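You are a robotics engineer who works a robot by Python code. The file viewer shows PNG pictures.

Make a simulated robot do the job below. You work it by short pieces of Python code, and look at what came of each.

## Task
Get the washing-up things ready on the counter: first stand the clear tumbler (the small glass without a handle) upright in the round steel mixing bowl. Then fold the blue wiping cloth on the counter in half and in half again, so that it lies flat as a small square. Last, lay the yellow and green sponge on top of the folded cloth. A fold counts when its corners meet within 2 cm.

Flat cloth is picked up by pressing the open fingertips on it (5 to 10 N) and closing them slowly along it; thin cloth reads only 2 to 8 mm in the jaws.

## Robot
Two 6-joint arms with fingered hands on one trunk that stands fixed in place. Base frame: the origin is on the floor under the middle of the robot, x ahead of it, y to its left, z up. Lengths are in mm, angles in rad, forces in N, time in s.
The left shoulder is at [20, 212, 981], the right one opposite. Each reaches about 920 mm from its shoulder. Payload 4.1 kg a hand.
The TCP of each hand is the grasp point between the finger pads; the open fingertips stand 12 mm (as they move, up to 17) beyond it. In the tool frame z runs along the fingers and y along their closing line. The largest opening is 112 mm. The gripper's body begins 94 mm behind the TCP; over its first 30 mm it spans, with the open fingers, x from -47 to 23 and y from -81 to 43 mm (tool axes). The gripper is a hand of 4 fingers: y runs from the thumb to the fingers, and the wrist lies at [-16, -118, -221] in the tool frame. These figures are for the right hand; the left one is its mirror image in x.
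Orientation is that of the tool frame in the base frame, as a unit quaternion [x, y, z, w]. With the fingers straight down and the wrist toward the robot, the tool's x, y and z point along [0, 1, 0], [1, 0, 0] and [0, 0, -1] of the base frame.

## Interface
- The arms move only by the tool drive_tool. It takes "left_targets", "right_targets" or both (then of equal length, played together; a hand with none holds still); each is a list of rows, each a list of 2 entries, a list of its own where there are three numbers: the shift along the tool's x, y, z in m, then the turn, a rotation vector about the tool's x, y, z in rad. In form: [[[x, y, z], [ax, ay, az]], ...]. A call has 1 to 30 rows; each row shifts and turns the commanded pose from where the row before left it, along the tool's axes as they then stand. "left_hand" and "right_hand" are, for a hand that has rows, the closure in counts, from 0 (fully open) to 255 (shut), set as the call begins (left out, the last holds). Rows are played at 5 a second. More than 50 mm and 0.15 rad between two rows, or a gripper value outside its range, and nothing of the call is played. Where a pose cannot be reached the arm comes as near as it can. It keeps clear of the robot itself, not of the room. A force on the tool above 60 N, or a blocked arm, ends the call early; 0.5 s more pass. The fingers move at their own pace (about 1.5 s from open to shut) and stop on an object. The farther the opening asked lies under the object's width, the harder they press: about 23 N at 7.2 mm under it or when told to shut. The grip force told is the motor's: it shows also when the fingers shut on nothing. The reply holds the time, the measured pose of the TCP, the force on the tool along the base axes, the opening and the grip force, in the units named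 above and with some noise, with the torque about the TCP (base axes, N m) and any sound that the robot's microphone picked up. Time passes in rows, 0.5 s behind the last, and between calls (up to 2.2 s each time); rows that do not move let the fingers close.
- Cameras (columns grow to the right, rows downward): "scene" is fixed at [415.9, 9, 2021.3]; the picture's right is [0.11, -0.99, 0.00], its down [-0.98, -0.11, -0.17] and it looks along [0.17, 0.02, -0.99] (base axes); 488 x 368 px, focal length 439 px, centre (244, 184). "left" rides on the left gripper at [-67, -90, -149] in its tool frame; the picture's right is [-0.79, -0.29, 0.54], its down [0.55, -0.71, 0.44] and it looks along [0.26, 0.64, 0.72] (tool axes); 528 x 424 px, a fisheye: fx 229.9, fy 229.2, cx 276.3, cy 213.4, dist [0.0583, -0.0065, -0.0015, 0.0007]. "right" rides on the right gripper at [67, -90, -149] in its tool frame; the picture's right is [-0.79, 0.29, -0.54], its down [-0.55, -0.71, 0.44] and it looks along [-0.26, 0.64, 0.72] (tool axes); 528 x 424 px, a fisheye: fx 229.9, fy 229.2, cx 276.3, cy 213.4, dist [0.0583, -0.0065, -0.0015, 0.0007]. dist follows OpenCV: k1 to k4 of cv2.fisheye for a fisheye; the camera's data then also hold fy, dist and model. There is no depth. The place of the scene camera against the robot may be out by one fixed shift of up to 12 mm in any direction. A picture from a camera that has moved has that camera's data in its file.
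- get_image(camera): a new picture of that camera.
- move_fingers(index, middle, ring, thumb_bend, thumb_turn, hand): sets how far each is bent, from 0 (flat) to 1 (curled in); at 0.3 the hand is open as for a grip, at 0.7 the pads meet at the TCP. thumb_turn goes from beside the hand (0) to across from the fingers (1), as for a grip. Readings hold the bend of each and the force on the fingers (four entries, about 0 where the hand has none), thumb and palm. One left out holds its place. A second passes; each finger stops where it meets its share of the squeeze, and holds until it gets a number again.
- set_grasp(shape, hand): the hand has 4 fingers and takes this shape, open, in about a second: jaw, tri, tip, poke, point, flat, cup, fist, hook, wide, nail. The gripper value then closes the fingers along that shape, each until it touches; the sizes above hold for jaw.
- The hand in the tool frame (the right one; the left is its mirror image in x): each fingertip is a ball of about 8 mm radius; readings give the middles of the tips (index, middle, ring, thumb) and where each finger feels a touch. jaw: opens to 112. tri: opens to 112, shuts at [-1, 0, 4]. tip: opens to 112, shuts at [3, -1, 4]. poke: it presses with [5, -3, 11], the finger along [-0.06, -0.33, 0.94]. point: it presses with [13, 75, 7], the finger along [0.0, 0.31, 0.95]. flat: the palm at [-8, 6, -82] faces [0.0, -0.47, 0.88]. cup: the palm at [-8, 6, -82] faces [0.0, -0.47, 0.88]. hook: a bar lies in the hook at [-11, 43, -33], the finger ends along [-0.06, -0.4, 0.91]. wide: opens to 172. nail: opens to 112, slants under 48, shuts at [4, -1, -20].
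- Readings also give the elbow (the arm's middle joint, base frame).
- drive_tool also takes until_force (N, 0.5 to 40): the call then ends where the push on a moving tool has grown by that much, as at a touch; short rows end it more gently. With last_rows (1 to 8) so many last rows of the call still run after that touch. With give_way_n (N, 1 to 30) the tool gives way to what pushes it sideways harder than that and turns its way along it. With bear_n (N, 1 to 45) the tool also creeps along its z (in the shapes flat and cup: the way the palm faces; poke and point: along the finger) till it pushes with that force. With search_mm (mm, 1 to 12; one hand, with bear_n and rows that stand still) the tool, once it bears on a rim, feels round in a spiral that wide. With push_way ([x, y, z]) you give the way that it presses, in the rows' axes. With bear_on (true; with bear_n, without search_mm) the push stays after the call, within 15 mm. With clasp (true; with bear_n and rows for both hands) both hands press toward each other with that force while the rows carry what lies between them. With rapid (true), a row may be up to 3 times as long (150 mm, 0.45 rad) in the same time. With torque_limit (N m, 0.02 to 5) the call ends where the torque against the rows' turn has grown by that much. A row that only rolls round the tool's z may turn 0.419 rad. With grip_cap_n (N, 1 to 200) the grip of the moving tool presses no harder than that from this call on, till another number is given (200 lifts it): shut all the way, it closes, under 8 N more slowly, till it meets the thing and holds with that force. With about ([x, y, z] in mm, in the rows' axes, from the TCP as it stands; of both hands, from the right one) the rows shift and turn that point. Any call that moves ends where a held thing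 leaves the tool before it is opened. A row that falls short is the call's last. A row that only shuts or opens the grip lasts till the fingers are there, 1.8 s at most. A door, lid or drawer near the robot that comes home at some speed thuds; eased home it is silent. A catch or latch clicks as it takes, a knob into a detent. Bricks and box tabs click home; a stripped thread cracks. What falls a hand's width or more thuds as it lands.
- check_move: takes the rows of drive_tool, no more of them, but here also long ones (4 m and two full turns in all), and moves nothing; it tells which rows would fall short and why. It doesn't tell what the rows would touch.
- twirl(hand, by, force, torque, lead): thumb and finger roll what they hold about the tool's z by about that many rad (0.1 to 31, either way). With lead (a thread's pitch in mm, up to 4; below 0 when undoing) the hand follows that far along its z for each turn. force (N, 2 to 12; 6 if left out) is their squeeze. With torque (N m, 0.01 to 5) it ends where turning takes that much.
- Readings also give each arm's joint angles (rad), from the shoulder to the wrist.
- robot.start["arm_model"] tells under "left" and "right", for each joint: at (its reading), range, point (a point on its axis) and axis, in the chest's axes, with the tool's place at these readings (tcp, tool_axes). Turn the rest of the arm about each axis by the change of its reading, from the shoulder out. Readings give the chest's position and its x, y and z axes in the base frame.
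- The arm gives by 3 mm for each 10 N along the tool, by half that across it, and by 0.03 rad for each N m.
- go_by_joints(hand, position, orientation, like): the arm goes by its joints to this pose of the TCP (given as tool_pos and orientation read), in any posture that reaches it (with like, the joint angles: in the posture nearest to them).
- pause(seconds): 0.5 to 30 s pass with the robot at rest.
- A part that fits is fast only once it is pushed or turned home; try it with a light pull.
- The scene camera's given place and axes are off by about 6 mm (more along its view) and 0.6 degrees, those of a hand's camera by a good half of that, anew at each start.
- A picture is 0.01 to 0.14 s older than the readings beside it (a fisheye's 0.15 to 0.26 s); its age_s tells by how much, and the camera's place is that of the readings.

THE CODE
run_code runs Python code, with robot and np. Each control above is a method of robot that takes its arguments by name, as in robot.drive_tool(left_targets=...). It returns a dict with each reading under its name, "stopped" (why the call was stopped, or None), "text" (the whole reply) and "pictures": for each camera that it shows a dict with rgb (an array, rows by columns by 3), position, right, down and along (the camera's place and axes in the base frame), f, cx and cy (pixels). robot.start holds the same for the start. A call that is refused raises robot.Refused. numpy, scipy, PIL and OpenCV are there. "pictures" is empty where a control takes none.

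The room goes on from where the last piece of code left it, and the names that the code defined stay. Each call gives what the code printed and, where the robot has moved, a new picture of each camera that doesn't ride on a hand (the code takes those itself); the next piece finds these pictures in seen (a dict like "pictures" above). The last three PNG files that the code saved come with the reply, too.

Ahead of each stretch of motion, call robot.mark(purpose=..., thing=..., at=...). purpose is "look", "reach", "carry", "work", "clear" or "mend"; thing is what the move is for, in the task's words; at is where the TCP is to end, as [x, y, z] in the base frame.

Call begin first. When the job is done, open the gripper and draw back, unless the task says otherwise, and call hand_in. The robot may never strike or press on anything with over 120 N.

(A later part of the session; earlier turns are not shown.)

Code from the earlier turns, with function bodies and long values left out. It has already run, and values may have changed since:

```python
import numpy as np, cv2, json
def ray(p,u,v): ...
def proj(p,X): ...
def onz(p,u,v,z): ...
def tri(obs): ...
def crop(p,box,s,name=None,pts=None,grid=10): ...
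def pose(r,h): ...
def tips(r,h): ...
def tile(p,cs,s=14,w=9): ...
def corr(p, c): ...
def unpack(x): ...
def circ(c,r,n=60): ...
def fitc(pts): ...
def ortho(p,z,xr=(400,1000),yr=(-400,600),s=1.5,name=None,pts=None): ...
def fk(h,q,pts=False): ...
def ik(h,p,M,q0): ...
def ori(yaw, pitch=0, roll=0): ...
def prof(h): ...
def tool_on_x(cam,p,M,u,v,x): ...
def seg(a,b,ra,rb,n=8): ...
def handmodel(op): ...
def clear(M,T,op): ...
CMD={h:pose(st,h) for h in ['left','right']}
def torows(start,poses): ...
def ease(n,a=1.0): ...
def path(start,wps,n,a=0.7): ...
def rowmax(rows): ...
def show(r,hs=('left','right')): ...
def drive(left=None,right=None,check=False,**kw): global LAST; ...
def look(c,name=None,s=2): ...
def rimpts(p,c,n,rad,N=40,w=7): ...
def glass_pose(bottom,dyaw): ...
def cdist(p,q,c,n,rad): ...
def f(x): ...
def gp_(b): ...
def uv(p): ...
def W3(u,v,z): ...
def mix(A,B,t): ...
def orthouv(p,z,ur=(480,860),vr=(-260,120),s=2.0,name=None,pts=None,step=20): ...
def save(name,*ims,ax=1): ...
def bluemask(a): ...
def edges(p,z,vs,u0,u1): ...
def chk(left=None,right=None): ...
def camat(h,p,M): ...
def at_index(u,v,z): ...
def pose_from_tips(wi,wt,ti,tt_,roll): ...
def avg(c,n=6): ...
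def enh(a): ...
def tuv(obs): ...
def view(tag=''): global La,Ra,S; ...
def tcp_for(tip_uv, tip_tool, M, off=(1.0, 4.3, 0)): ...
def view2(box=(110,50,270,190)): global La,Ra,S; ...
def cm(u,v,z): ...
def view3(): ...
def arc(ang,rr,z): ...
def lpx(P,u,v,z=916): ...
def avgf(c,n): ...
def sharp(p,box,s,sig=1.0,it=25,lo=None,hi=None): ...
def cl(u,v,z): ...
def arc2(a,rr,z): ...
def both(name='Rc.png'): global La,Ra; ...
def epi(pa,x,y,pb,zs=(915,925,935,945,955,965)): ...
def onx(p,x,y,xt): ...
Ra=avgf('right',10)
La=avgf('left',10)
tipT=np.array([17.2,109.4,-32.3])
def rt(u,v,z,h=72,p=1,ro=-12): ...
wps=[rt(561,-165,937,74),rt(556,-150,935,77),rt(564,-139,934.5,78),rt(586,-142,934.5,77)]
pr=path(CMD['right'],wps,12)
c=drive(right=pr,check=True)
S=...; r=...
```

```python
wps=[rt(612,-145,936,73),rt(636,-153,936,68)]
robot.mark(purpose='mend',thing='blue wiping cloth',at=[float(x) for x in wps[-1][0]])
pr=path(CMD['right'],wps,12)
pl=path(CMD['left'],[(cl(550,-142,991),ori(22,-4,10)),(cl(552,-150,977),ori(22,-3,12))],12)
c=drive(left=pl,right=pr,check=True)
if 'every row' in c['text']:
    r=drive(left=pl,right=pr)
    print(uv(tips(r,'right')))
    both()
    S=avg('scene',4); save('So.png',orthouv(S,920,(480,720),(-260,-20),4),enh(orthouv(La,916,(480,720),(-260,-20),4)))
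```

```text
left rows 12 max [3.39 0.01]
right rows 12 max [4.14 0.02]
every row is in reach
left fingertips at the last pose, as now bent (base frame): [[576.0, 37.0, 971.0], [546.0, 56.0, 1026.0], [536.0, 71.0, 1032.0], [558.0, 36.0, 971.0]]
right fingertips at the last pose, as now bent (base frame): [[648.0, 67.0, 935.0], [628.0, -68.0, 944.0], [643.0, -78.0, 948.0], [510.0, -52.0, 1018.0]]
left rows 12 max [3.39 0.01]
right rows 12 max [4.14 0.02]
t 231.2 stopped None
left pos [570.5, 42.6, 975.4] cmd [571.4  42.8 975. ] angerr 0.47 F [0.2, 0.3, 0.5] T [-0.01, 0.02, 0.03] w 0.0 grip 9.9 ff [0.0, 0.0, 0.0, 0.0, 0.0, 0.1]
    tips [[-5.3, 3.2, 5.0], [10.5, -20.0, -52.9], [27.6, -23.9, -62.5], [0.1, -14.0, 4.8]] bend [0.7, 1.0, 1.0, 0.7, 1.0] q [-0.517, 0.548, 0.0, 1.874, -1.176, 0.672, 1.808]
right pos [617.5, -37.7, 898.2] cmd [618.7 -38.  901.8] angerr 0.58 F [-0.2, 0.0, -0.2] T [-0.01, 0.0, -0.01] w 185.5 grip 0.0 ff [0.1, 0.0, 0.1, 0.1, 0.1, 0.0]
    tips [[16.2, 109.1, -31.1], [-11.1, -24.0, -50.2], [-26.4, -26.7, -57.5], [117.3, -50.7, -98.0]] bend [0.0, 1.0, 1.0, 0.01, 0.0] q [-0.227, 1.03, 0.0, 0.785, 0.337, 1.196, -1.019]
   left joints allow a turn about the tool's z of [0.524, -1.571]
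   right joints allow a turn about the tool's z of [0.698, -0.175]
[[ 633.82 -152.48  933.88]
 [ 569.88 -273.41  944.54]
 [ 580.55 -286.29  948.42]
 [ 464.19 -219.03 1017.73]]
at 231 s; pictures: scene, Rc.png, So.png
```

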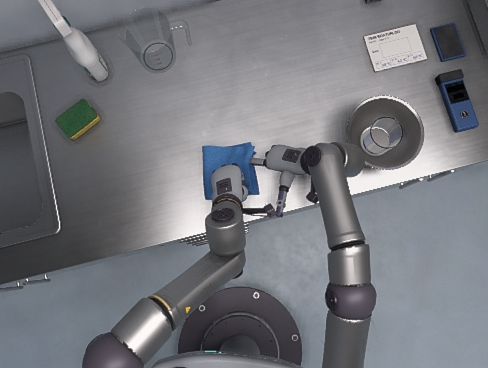

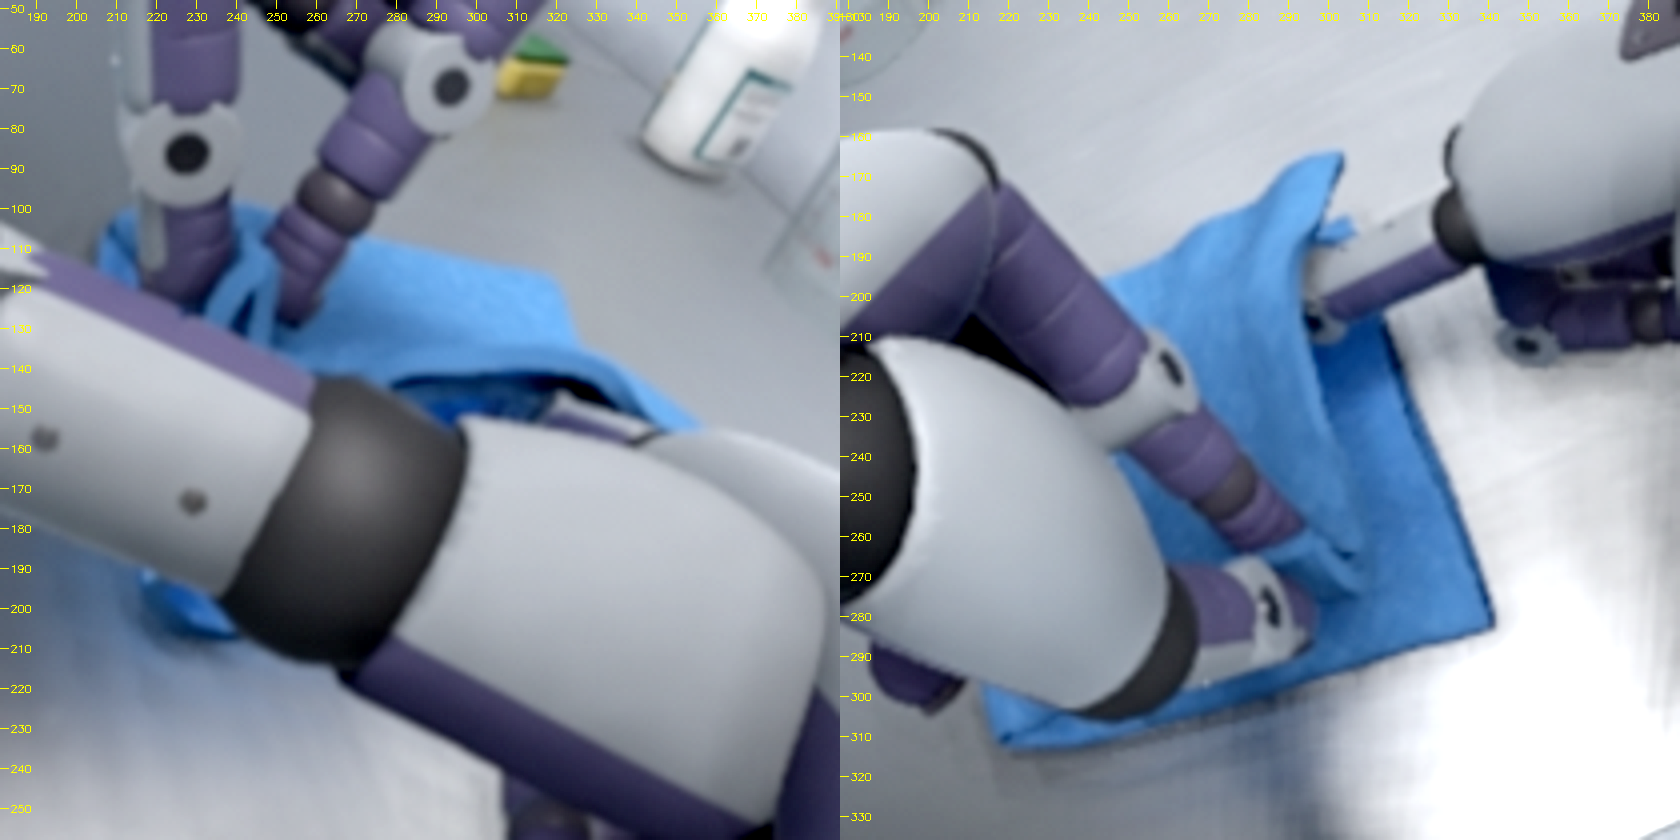

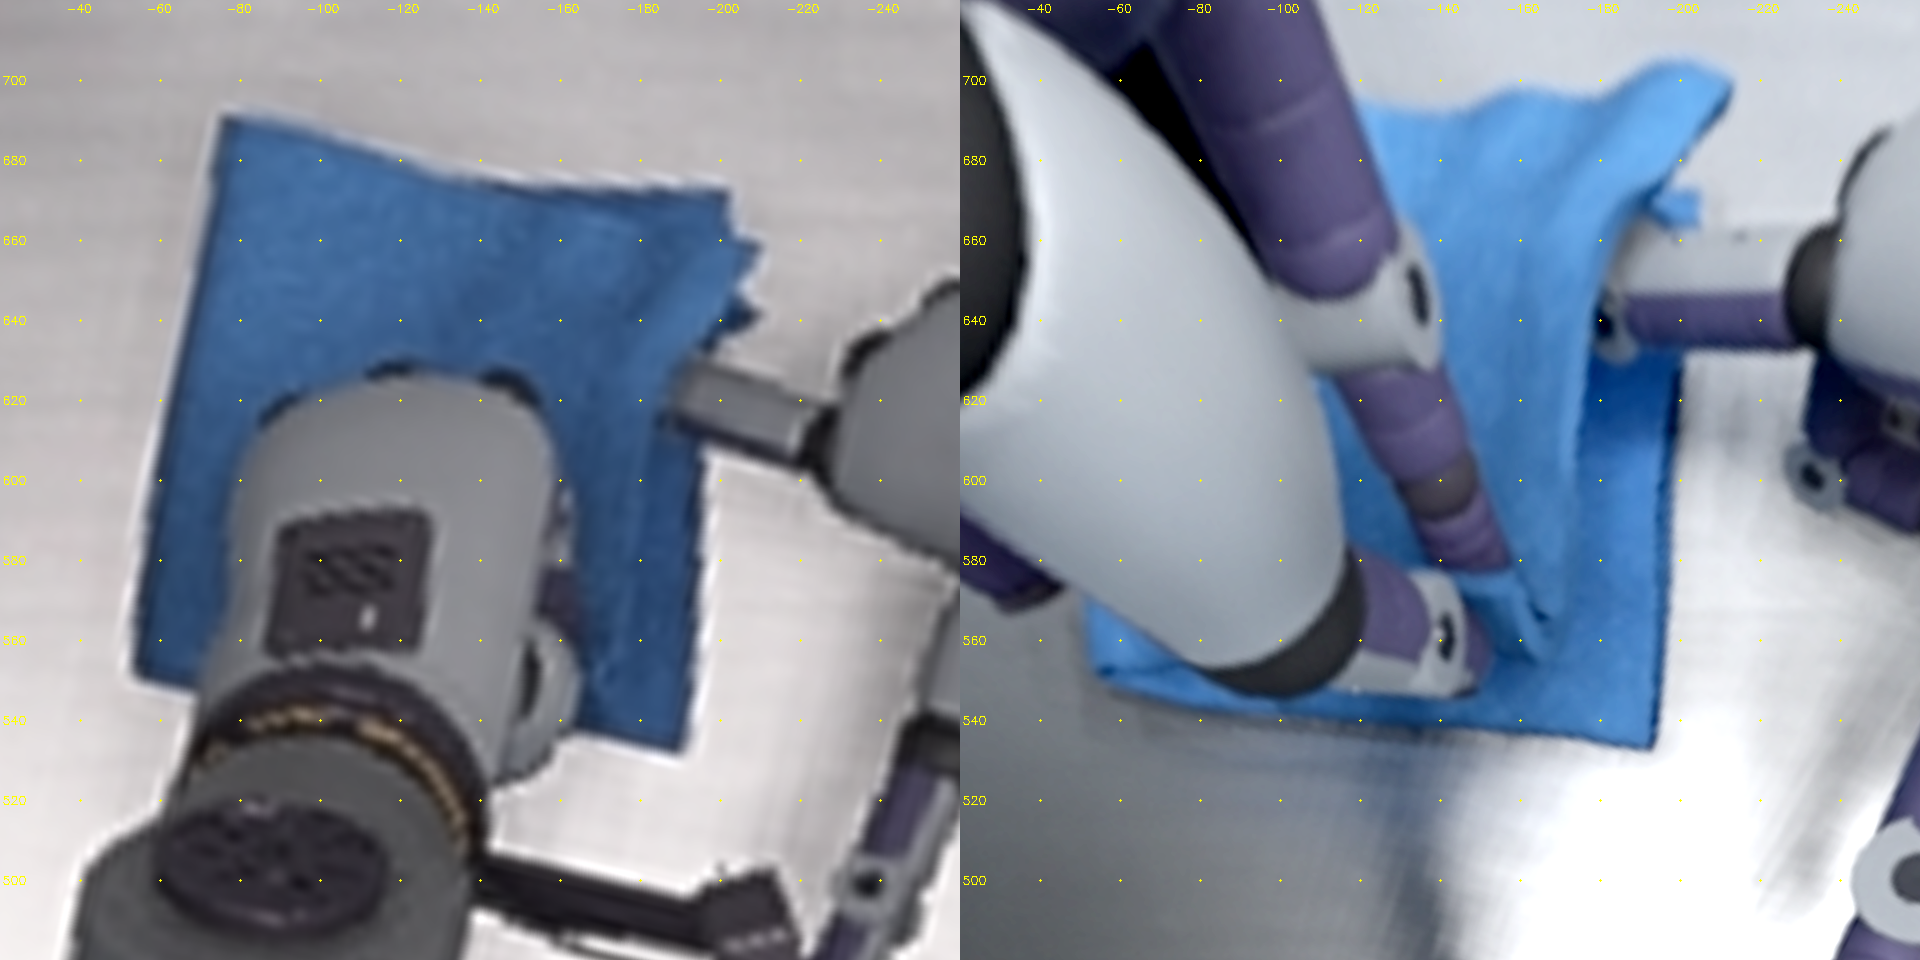

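```python
wps=[rt(642,-144,954,69,6),rt(648,-124,958,69,9)]
robot.mark(purpose='mend',thing='blue wiping cloth',at=[float(x) for x in wps[-1][0]])
pr=path(CMD['right'],wps,11)
pl=path(CMD['left'],[(cl(556,-147,982),ori(22,-2,13)),(cl(561,-143,984),ori(22,0,15))],11)
c=drive(left=pl,right=pr,check=True)
def ov(): 
    global S
    both(); S=avg('scene',4); save('So.png',orthouv(S,920,(490,730),(-260,-20),4),enh(orthouv(La,916,(490,730),(-260,-20),4)))
if 'every row' in c['text']:
    r=drive(left=pl,right=pr)
    print(uv(tips(r,'right'))); ov()
```

```text
left rows 11 max [1.82 0.01]
right rows 11 max [5.12 0.02]
every row is in reach
left fingertips at the last pose, as now bent (base frame): [[582.0, 46.0, 979.0], [549.0, 67.0, 1031.0], [539.0, 82.0, 1036.0], [564.0, 45.0, 977.0]]
right fingertips at the last pose, as now bent (base frame): [[649.0, 98.0, 956.0], [632.0, -38.0, 948.0], [647.0, -47.0, 951.0], [510.0, -33.0, 1016.0]]
left rows 11 max [1.82 0.01]
right rows 11 max [5.12 0.02]
t 234.1 stopped None
left pos [576.4, 51.7, 981.6] cmd [577.6  52.4 982. ] angerr 0.13 F [-0.3, 0.7, 0.1] T [0.01, -0.01, 0.02] w 0.0 grip 10.4 ff [0.0, 0.0, 0.0, 0.0, 0.1, 0.1]
    tips [[-5.3, 3.2, 5.0], [10.5, -20.0, -52.9], [27.6, -23.9, -62.5], [0.1, -14.0, 4.8]] bend [0.7, 1.0, 1.0, 0.7, 1.0] q [-0.473, 0.506, 0.0, 1.951, -1.358, 0.6, 1.965]
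right pos [622.4, -0.3, 904.7] cmd [624.5  -1.4 909. ] angerr 0.6 F [0.5, 0.0, -0.2] T [0.03, -0.01, -0.01] w 185.5 grip 0.0 ff [0.1, 0.1, 0.1, 0.0, 0.1, 0.0]
    tips [[16.2, 109.1, -31.1], [-11.1, -24.0, -50.2], [-26.4, -26.7, -57.5], [117.3, -50.7, -98.0]] bend [0.0, 1.0, 1.0, 0.01, 0.0] q [-0.229, 1.033, 0.0, 0.803, 0.483, 1.133, -1.119]
   left joints allow a turn about the tool's z of [0.698, -1.571]
   right joints allow a turn about the tool's z of [0.698, -0.175]
[[ 645.3  -122.59  955.7 ]
 [ 583.24 -244.65  947.  ]
 [ 593.76 -257.76  950.47]
 [ 469.96 -199.79 1015.12]]
at 234 s; pictures: scene, Rc.png, So.png
```

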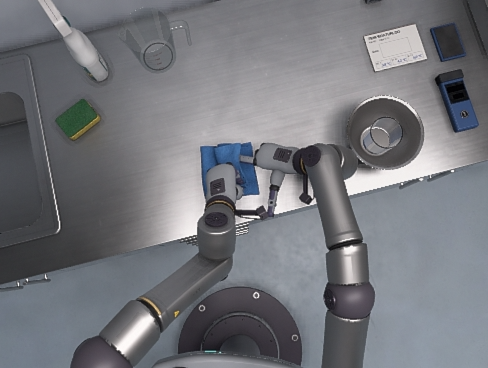

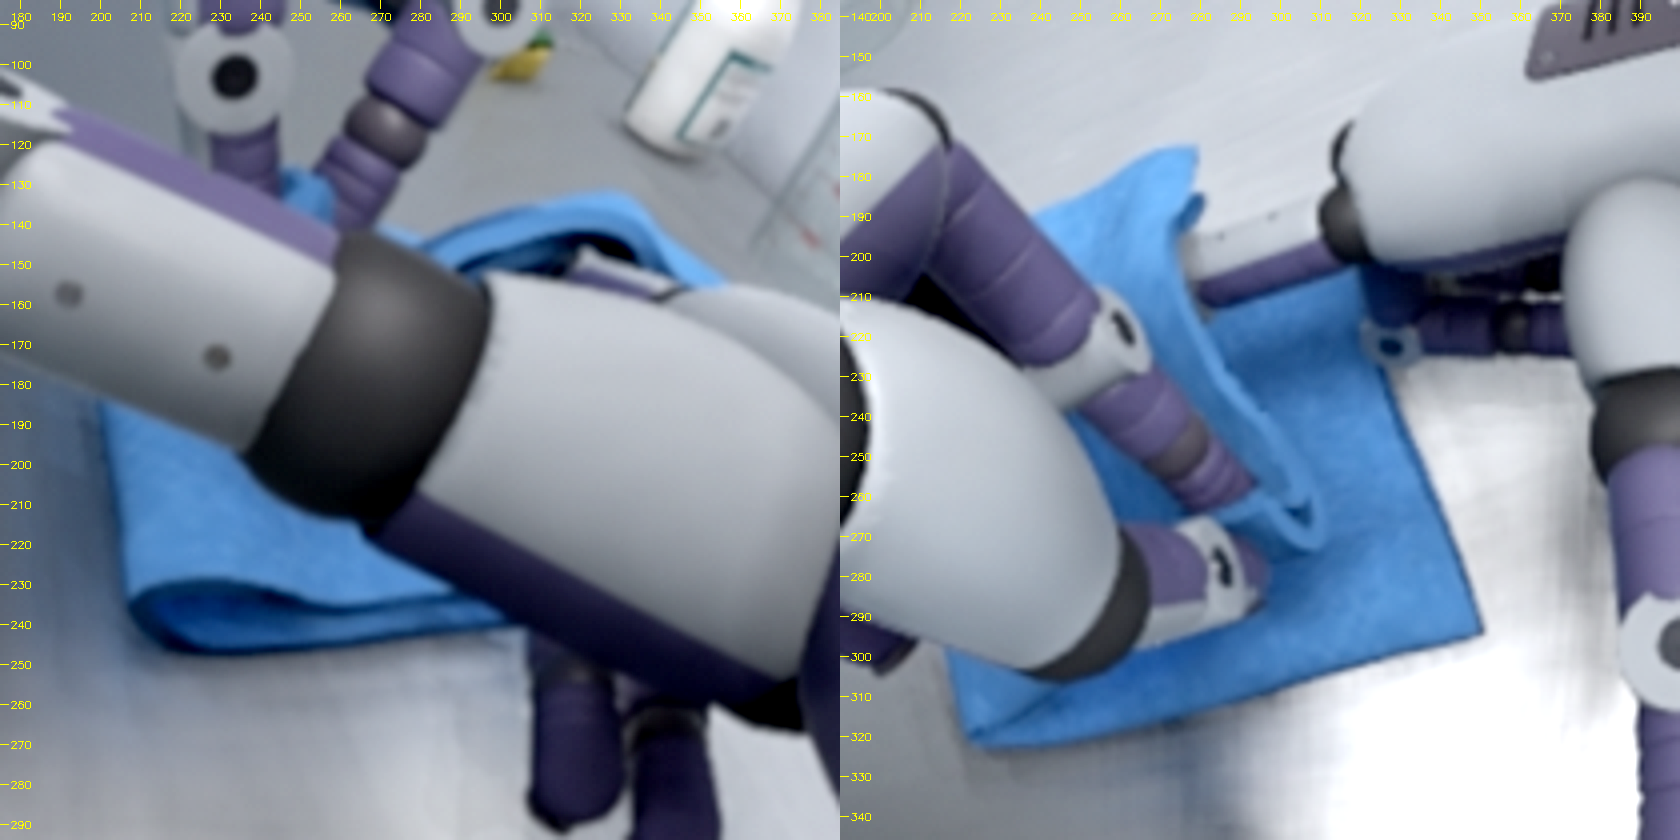

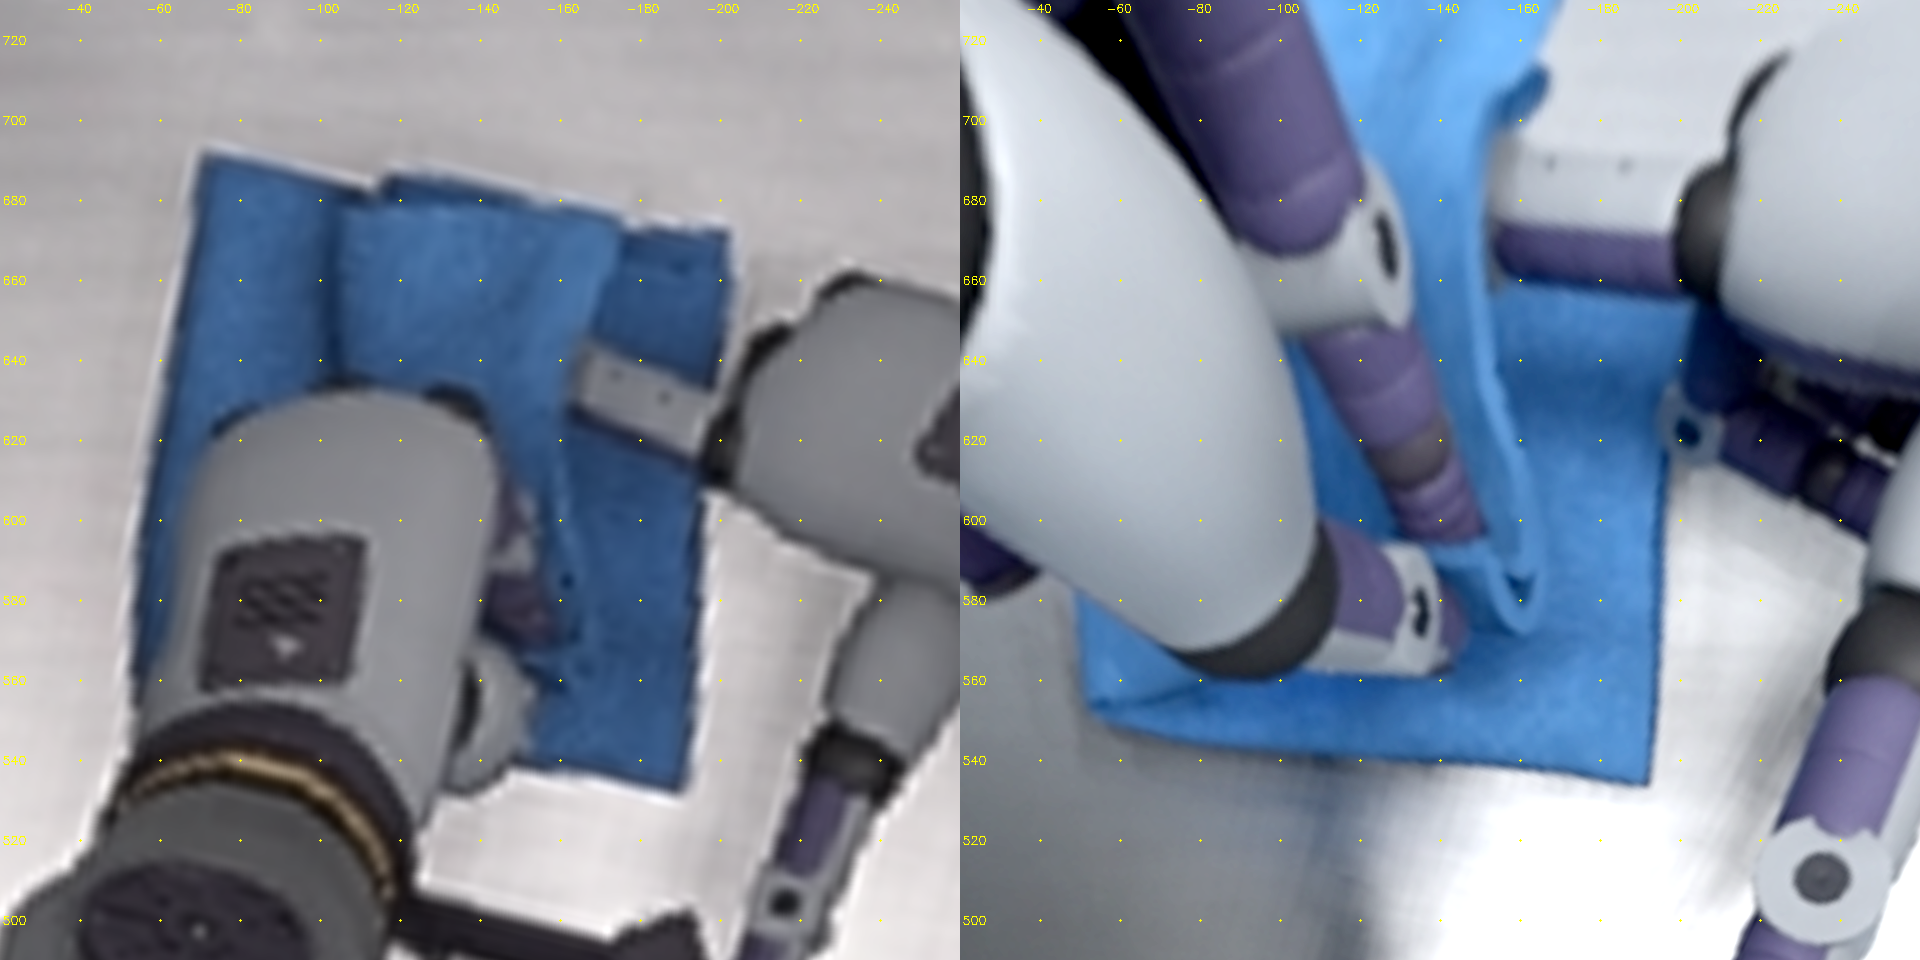

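```python
wps=[rt(648,-134,948,68,3),rt(648,-143,938,67,-1),rt(649,-130,937,67,-2)]
robot.mark(purpose='mend',thing='blue wiping cloth',at=[float(x) for x in wps[-1][0]])
pr=path(CMD['right'],wps,12)
pl=path(CMD['left'],[(cl(560,-152,972),ori(22,0,14)),(cl(560,-153,967),ori(22,0,14))],12)
c=drive(left=pl,right=pr,check=True)
if 'every row' in c['text']:
    r=drive(left=pl,right=pr)
    print(uv(tips(r,'right'))); ov()
```

```text
left rows 12 max [2.31 0.  ]
right rows 12 max [5.   0.03]
every row is in reach
left fingertips at the last pose, as now bent (base frame): [[585.0, 36.0, 962.0], [552.0, 56.0, 1014.0], [542.0, 71.0, 1020.0], [567.0, 36.0, 960.0]]
right fingertips at the last pose, as now bent (base frame): [[652.0, 93.0, 935.0], [631.0, -42.0, 952.0], [645.0, -51.0, 956.0], [514.0, -20.0, 1027.0]]
left rows 12 max [2.31 0.  ]
right rows 12 max [5.   0.03]
t 237.1 stopped None
left pos [578.8, 42.1, 966.0] cmd [580.   42.7 965. ] angerr 0.23 F [0.7, 1.0, 1.0] T [0.0, 0.01, 0.0] w 0.0 grip 9.8 ff [0.0, 0.0, 0.1, 0.1, 0.0, 0.1]
    tips [[-5.3, 3.2, 5.0], [10.5, -20.0, -52.9], [27.6, -23.9, -62.5], [0.1, -14.0, 4.8]] bend [0.7, 1.0, 1.0, 0.7, 1.0] q [-0.478, 0.548, 0.0, 1.955, -1.414, 0.609, 2.03]
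right pos [619.7, -12.1, 905.6] cmd [620.8 -13.1 908.6] angerr 0.6 F [0.6, -1.0, 0.0] T [-0.01, -0.03, -0.02] w 185.5 grip 0.1 ff [0.0, 0.0, 0.1, 0.0, 0.0, 0.0]
    tips [[16.2, 109.1, -31.1], [-11.1, -24.0, -50.2], [-26.4, -26.7, -57.5], [117.3, -50.7, -98.0]] bend [0.0, 1.0, 1.0, 0.01, 0.0] q [-0.283, 1.07, 0.0, 0.71, 0.278, 1.222, -0.911]
   left joints allow a turn about the tool's z of [0.698, -1.047]
   right joints allow a turn about the tool's z of [0.524, -0.175]
[[ 647.11 -129.22  936.35]
 [ 581.22 -248.41  953.01]
 [ 591.75 -261.36  957.02]
 [ 478.83 -189.47 1027.36]]
at 244 s; pictures: scene, Rc.png, So.png
```

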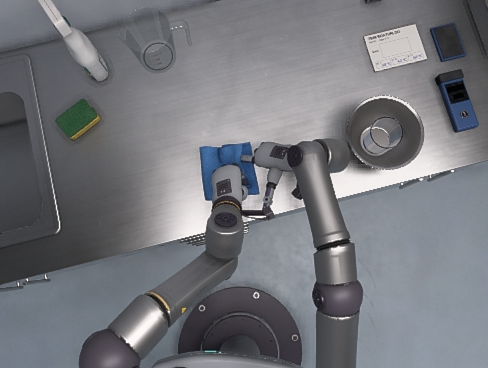

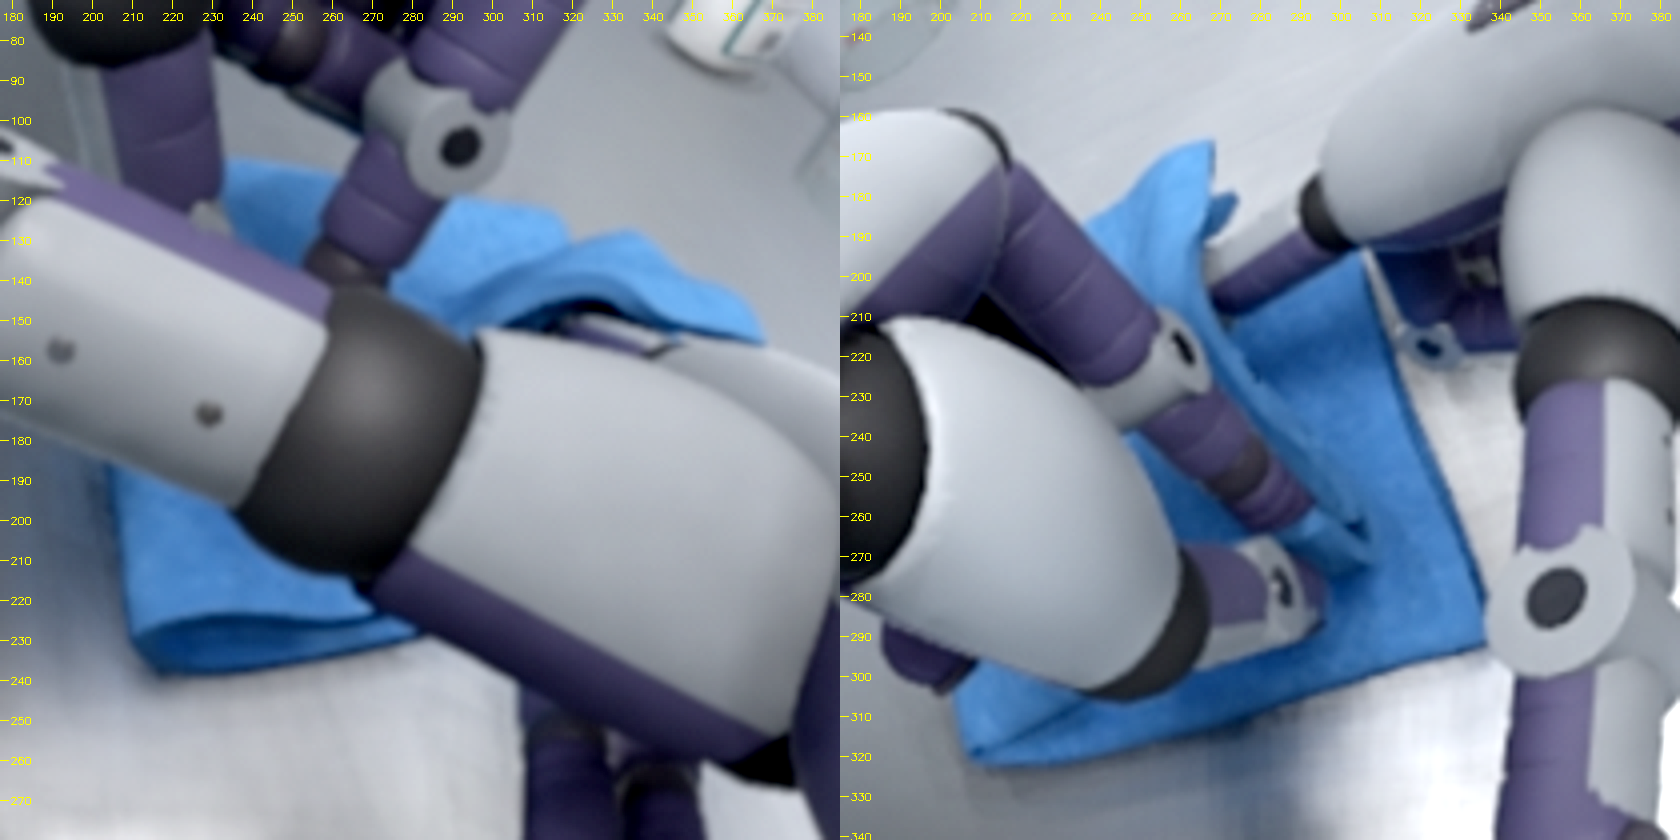

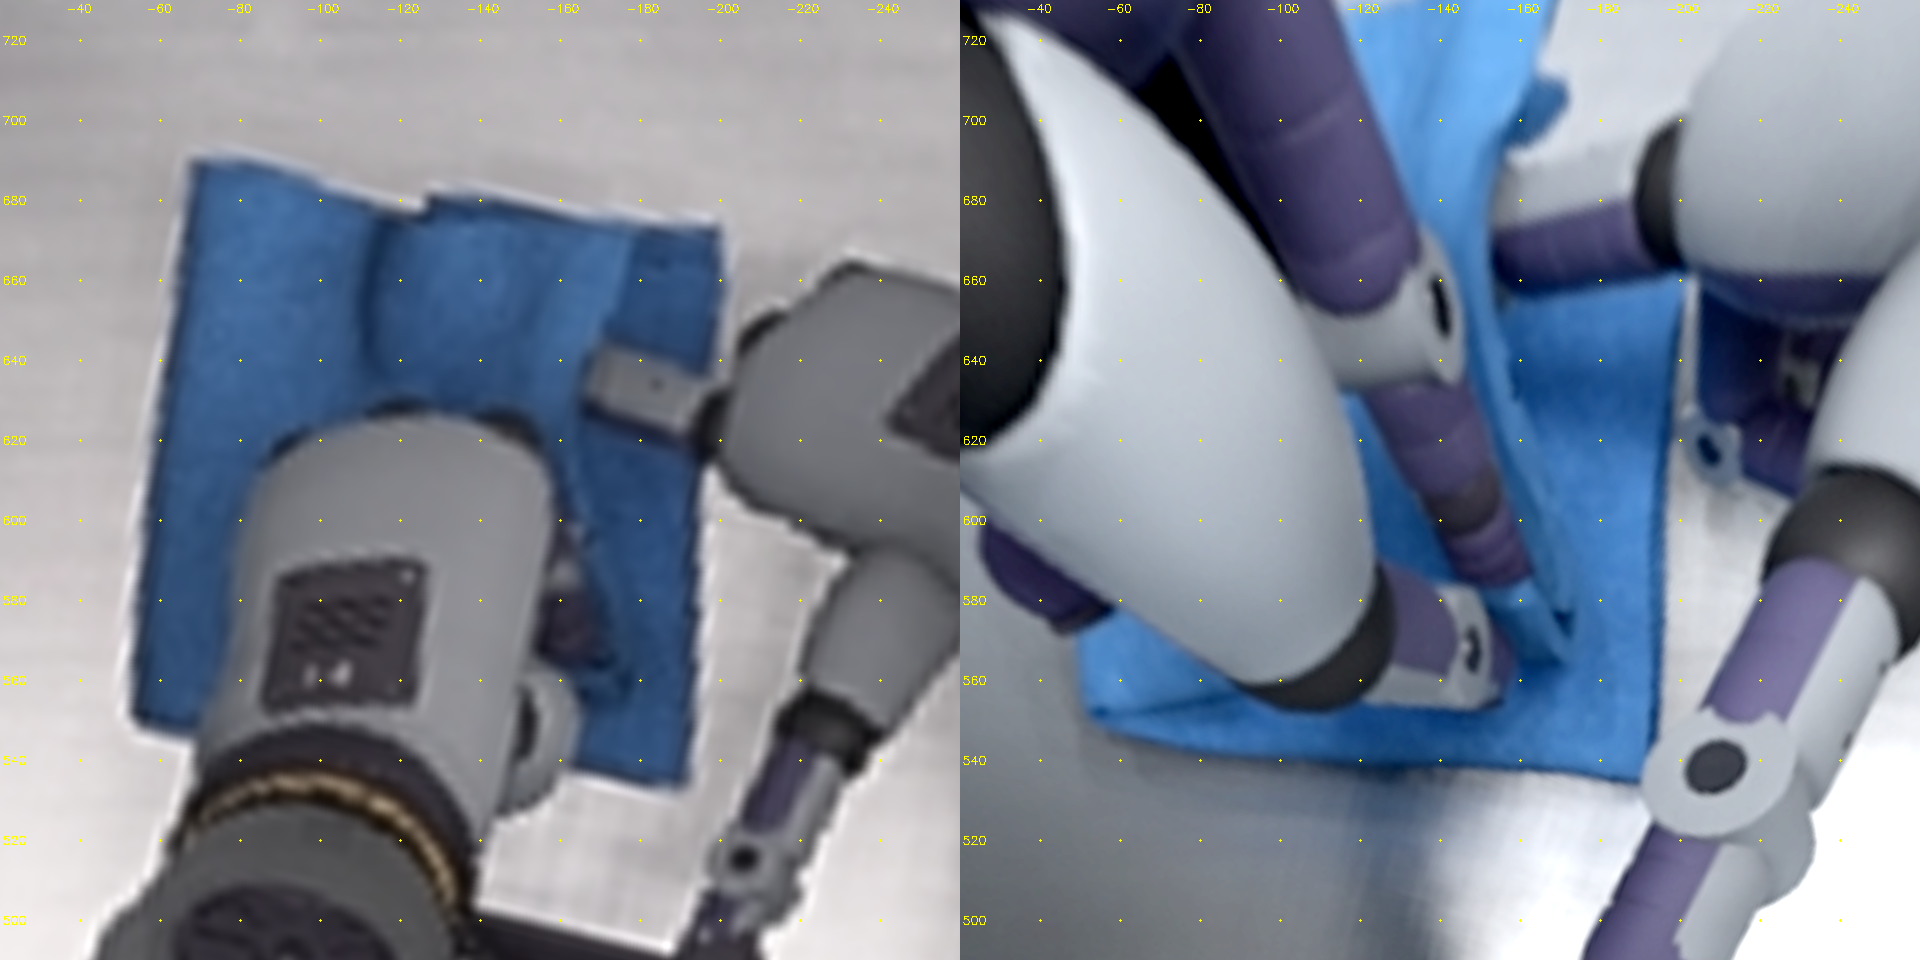

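```python
for hs in ((66,64,61,58),(65,61,57,53),(64,58,53,48)):
    wps=[rt(651,-141,937,hs[0],0),rt(677,-145,937,hs[1],1),rt(700,-154,939,hs[2],2),rt(717,-170,942,hs[3],3)]
    pr=path(CMD['right'],wps,20)
    pl=path(CMD['left'],[(cl(566,-159,957),ori(22,4,10)),(cl(568,-161,952),ori(22,7,7))],9); pl=pl+[pl[-1]]*11
    c=drive(left=pl,right=pr,check=True)
```

```text
left rows 20 max [3.13 0.03]
right rows 20 max [5.92 0.01]
right hand would fall short: row 18 (row 18: the arm is stretched; short by 5.0 mm and 0.0 rad; another posture of the arm reaches the last pose)
left fingertips at the last pose, as now bent (base frame): [[595.0, 32.0, 946.0], [559.0, 43.0, 999.0], [548.0, 57.0, 1006.0], [578.0, 32.0, 944.0]]
right fingertips at the last pose, as now bent (base frame): [[730.0, 79.0, 940.0], [687.0, -52.0, 946.0], [700.0, -63.0, 949.0], [572.0, -17.0, 1018.0]]
left rows 20 max [3.13 0.03]
right rows 20 max [5.51 0.02]
every row is in reach
left fingertips at the last pose, as now bent (base frame): [[595.0, 32.0, 946.0], [559.0, 43.0, 999.0], [548.0, 57.0, 1006.0], [578.0, 32.0, 944.0]]
right fingertips at the last pose, as now bent (base frame): [[730.0, 78.0, 940.0], [676.0, -48.0, 946.0], [688.0, -60.0, 949.0], [564.0, -3.0, 1018.0]]
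left rows 20 max [3.13 0.03]
right rows 20 max [5.2  0.02]
every row is in reach
left fingertips at the last pose, as now bent (base frame): [[595.0, 32.0, 946.0], [559.0, 43.0, 999.0], [548.0, 57.0, 1006.0], [578.0, 32.0, 944.0]]
right fingertips at the last pose, as now bent (base frame): [[730.0, 79.0, 940.0], [665.0, -42.0, 946.0], [676.0, -56.0, 949.0], [557.0, 12.0, 1018.0]]
at 247 s; pictures: scene
```

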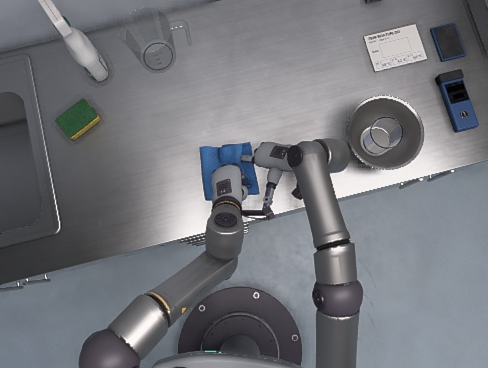

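```python
wps=[rt(652,-140,937,65,0),rt(678,-145,937,61,1)]
robot.mark(purpose='mend',thing='blue wiping cloth',at=[float(x) for x in wps[-1][0]])
pr=path(CMD['right'],wps,10)
pl=path(CMD['left'],[(cl(566,-159,958),ori(22,4,14)),(cl(568,-161,953),ori(22,6,14))],10)
c=drive(left=pl,right=pr,check=True)
if 'every row' in c['text']:
    r=drive(left=pl,right=pr)
    print(uv(tips(r,'right')),uv(tips(r,'left'))); ov()
```

```text
left rows 10 max [2.51 0.01]
right rows 10 max [4.29 0.02]
every row is in reach
left fingertips at the last pose, as now bent (base frame): [[595.0, 32.0, 948.0], [558.0, 49.0, 998.0], [547.0, 64.0, 1003.0], [578.0, 31.0, 945.0]]
right fingertips at the last pose, as now bent (base frame): [[685.0, 88.0, 935.0], [649.0, -44.0, 945.0], [662.0, -54.0, 949.0], [533.0, -13.0, 1018.0]]
left rows 10 max [2.51 0.01]
right rows 10 max [4.29 0.02]
t 250.3 stopped None
left pos [590.1, 35.9, 949.7] cmd [590.2  37.8 951. ] angerr 0.3 F [-1.1, 0.2, 0.2] T [0.01, 0.04, 0.02] w 0.0 grip 10.3 ff [0.0, 0.0, 0.1, 0.0, 0.0, 0.0]
    tips [[-5.3, 3.2, 5.0], [10.5, -20.0, -52.9], [27.6, -23.9, -62.5], [-0.3, -13.1, 3.6]] bend [0.7, 1.0, 1.0, 0.7, 1.0] q [-0.45, 0.583, 0.0, 2.012, -1.723, 0.635, 2.293]
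right pos [640.7, -11.8, 899.9] cmd [643.2 -11.9 902.8] angerr 0.27 F [0.3, -0.2, 0.7] T [-0.03, 0.03, 0.01] w 185.5 grip 0.1 ff [0.0, 0.0, 0.0, 0.0, 0.0, 0.0]
    tips [[16.2, 109.1, -31.1], [-11.1, -24.0, -50.2], [-26.4, -26.7, -57.5], [117.3, -50.7, -98.0]] bend [0.0, 1.0, 1.0, 0.01, 0.0] q [-0.264, 1.079, 0.0, 0.712, 0.3, 1.131, -0.866]
   left joints allow a turn about the tool's z of [0.524, -1.047]
   right joints allow a turn about the tool's z of [0.524, -0.175]
[[ 674.92 -144.6   935.73]
 [ 596.09 -256.4   946.24]
 [ 605.02 -270.53  950.14]
 [ 498.01 -189.   1019.18]] [[ 572.33 -168.33  946.46]
 [ 542.68 -140.37  996.25]
 [ 537.49 -121.67 1001.06]
 [ 555.9  -163.82  944.95]]
at 253 s; pictures: scene, Rc.png, So.png
```

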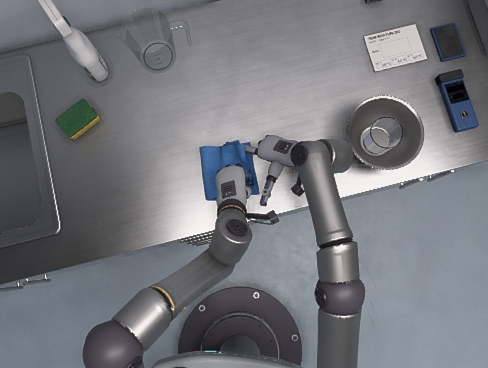

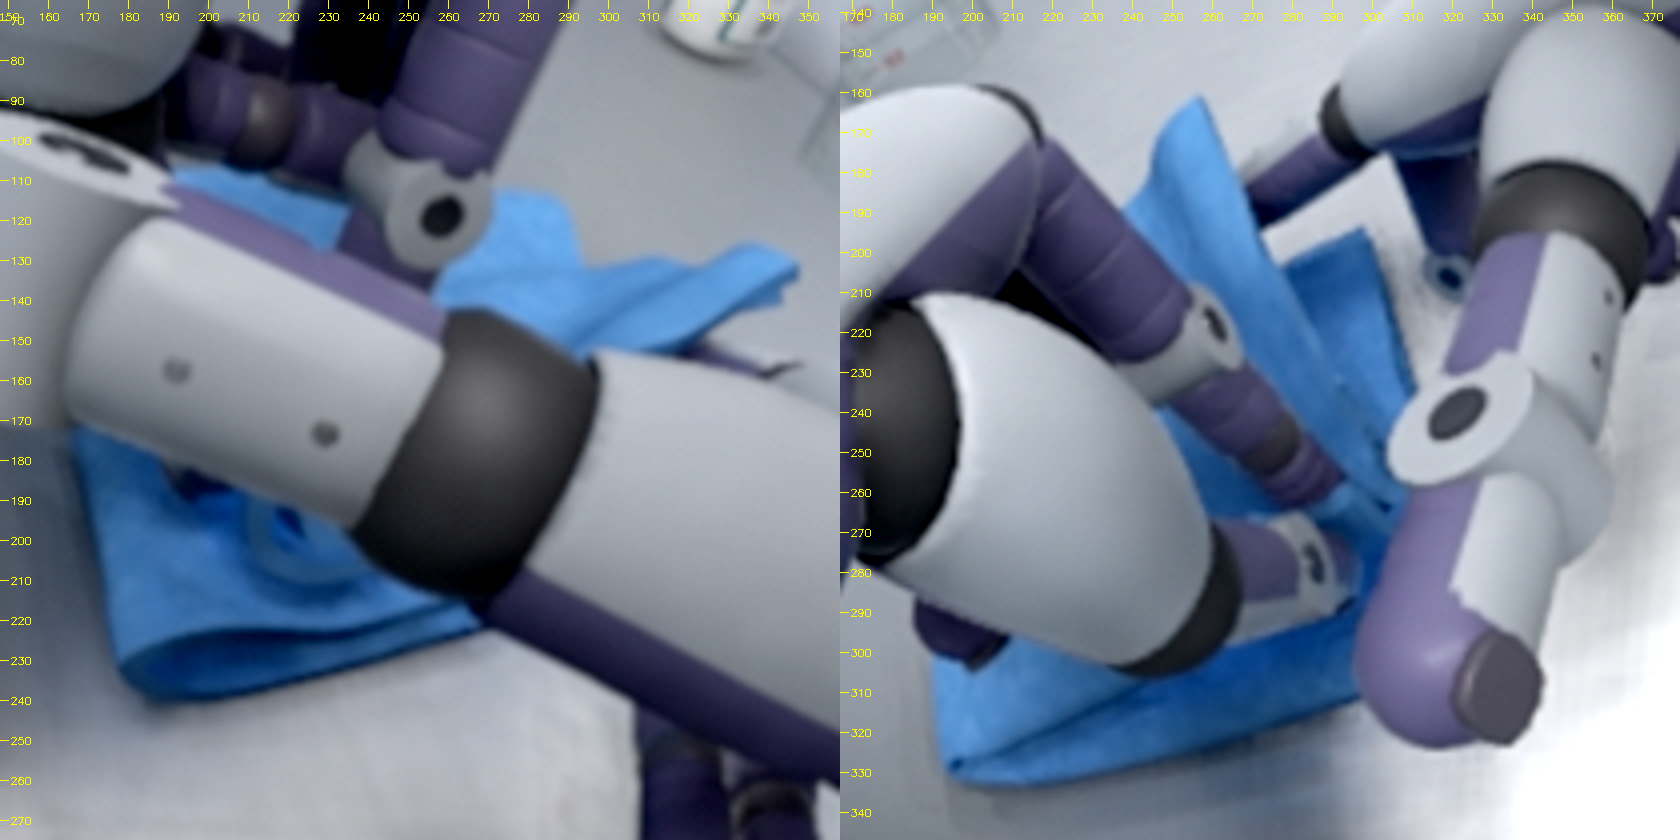

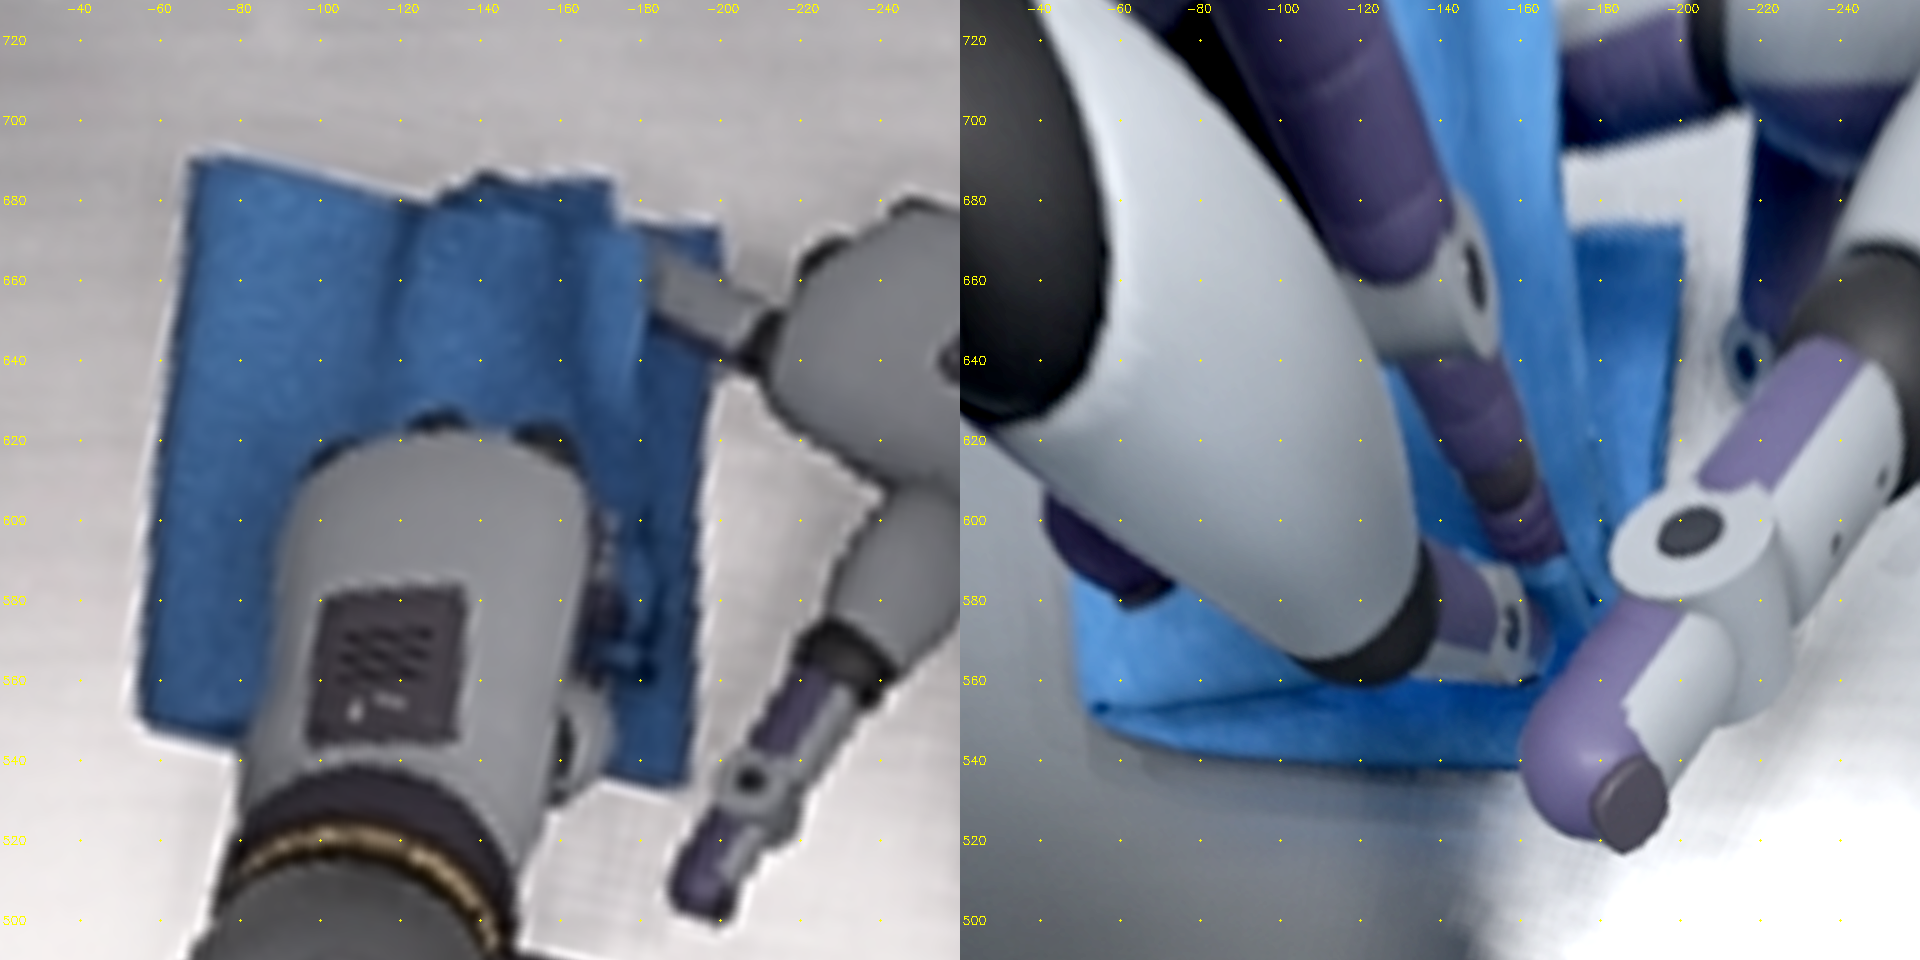

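```python
wps=[rt(683,-170,937,60,1),rt(688,-196,937,59,1),rt(697,-226,940,58,1)]
robot.mark(purpose='mend',thing='blue wiping cloth',at=[float(x) for x in wps[-1][0]])
pr=path(CMD['right'],wps,17)
c=drive(right=pr,check=True)
if 'every row' in c['text']:
    r=drive(right=pr)
    print(uv(tips(r,'right')),uv(tips(r,'left'))); ov()
```

```text
right rows 17 max [6.47 0.01]
right hand would fall short: row 15, 17 (row 15: the arm is stretched; short by 5.0 mm and 0.0 rad; no clear posture reaches the last pose from here; it does with the tool turned by [0.052, -0.244, -0.035] rad about the base axes)
right fingertips at the last pose, as now bent (base frame): [[730.0, 19.0, 938.0], [687.0, -111.0, 948.0], [700.0, -123.0, 952.0], [573.0, -75.0, 1022.0]]
at 253 s; pictures: scene
```

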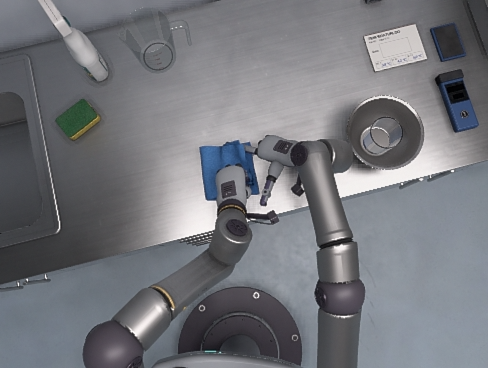

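```python
wps=[rt(683,-170,937,58,1),rt(688,-196,937,55,2),rt(695,-226,940,52,2)]
robot.mark(purpose='mend',thing='blue wiping cloth',at=[float(x) for x in wps[-1][0]])
pr=path(CMD['right'],wps,17)
c=drive(right=pr,check=True)
if 'every row' in c['text']:
    r=drive(right=pr)
    print(uv(tips(r,'right')),uv(tips(r,'left'))); ov()
```

```text
right rows 17 max [5.54 0.01]
every row is in reach
right fingertips at the last pose, as now bent (base frame): [[728.0, 18.0, 938.0], [672.0, -107.0, 946.0], [684.0, -120.0, 949.0], [562.0, -59.0, 1019.0]]
right rows 17 max [5.54 0.01]
t 256.5 stopped None
right pos [670.2, -73.7, 898.5] cmd [671.4 -74.  903.9] angerr 0.79 F [-0.4, -0.1, -0.3] T [-0.01, 0.01, 0.0] w 185.5 grip 0.1 ff [0.1, 0.0, 0.0, 0.0, 0.0, 0.0]
    tips [[16.2, 109.1, -31.1], [-11.1, -24.0, -50.2], [-26.4, -26.7, -57.5], [117.3, -50.7, -98.0]] bend [0.0, 1.0, 1.0, 0.01, 0.0] q [-0.169, 1.068, 0.0, 0.668, 0.288, 1.114, -0.82]
   right joints allow a turn about the tool's z of [1.047, -0.175]
[[ 692.71 -224.9   935.66]
 [ 598.12 -323.9   944.53]
 [ 604.83 -339.22  948.41]
 [ 510.31 -243.22 1017.09]] [[ 572.43 -168.36  946.46]
 [ 542.81 -140.41  996.27]
 [ 537.58 -121.72 1001.07]
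 [ 555.99 -163.89  944.97]]
at 259 s; pictures: scene, Rc.png, So.png
```

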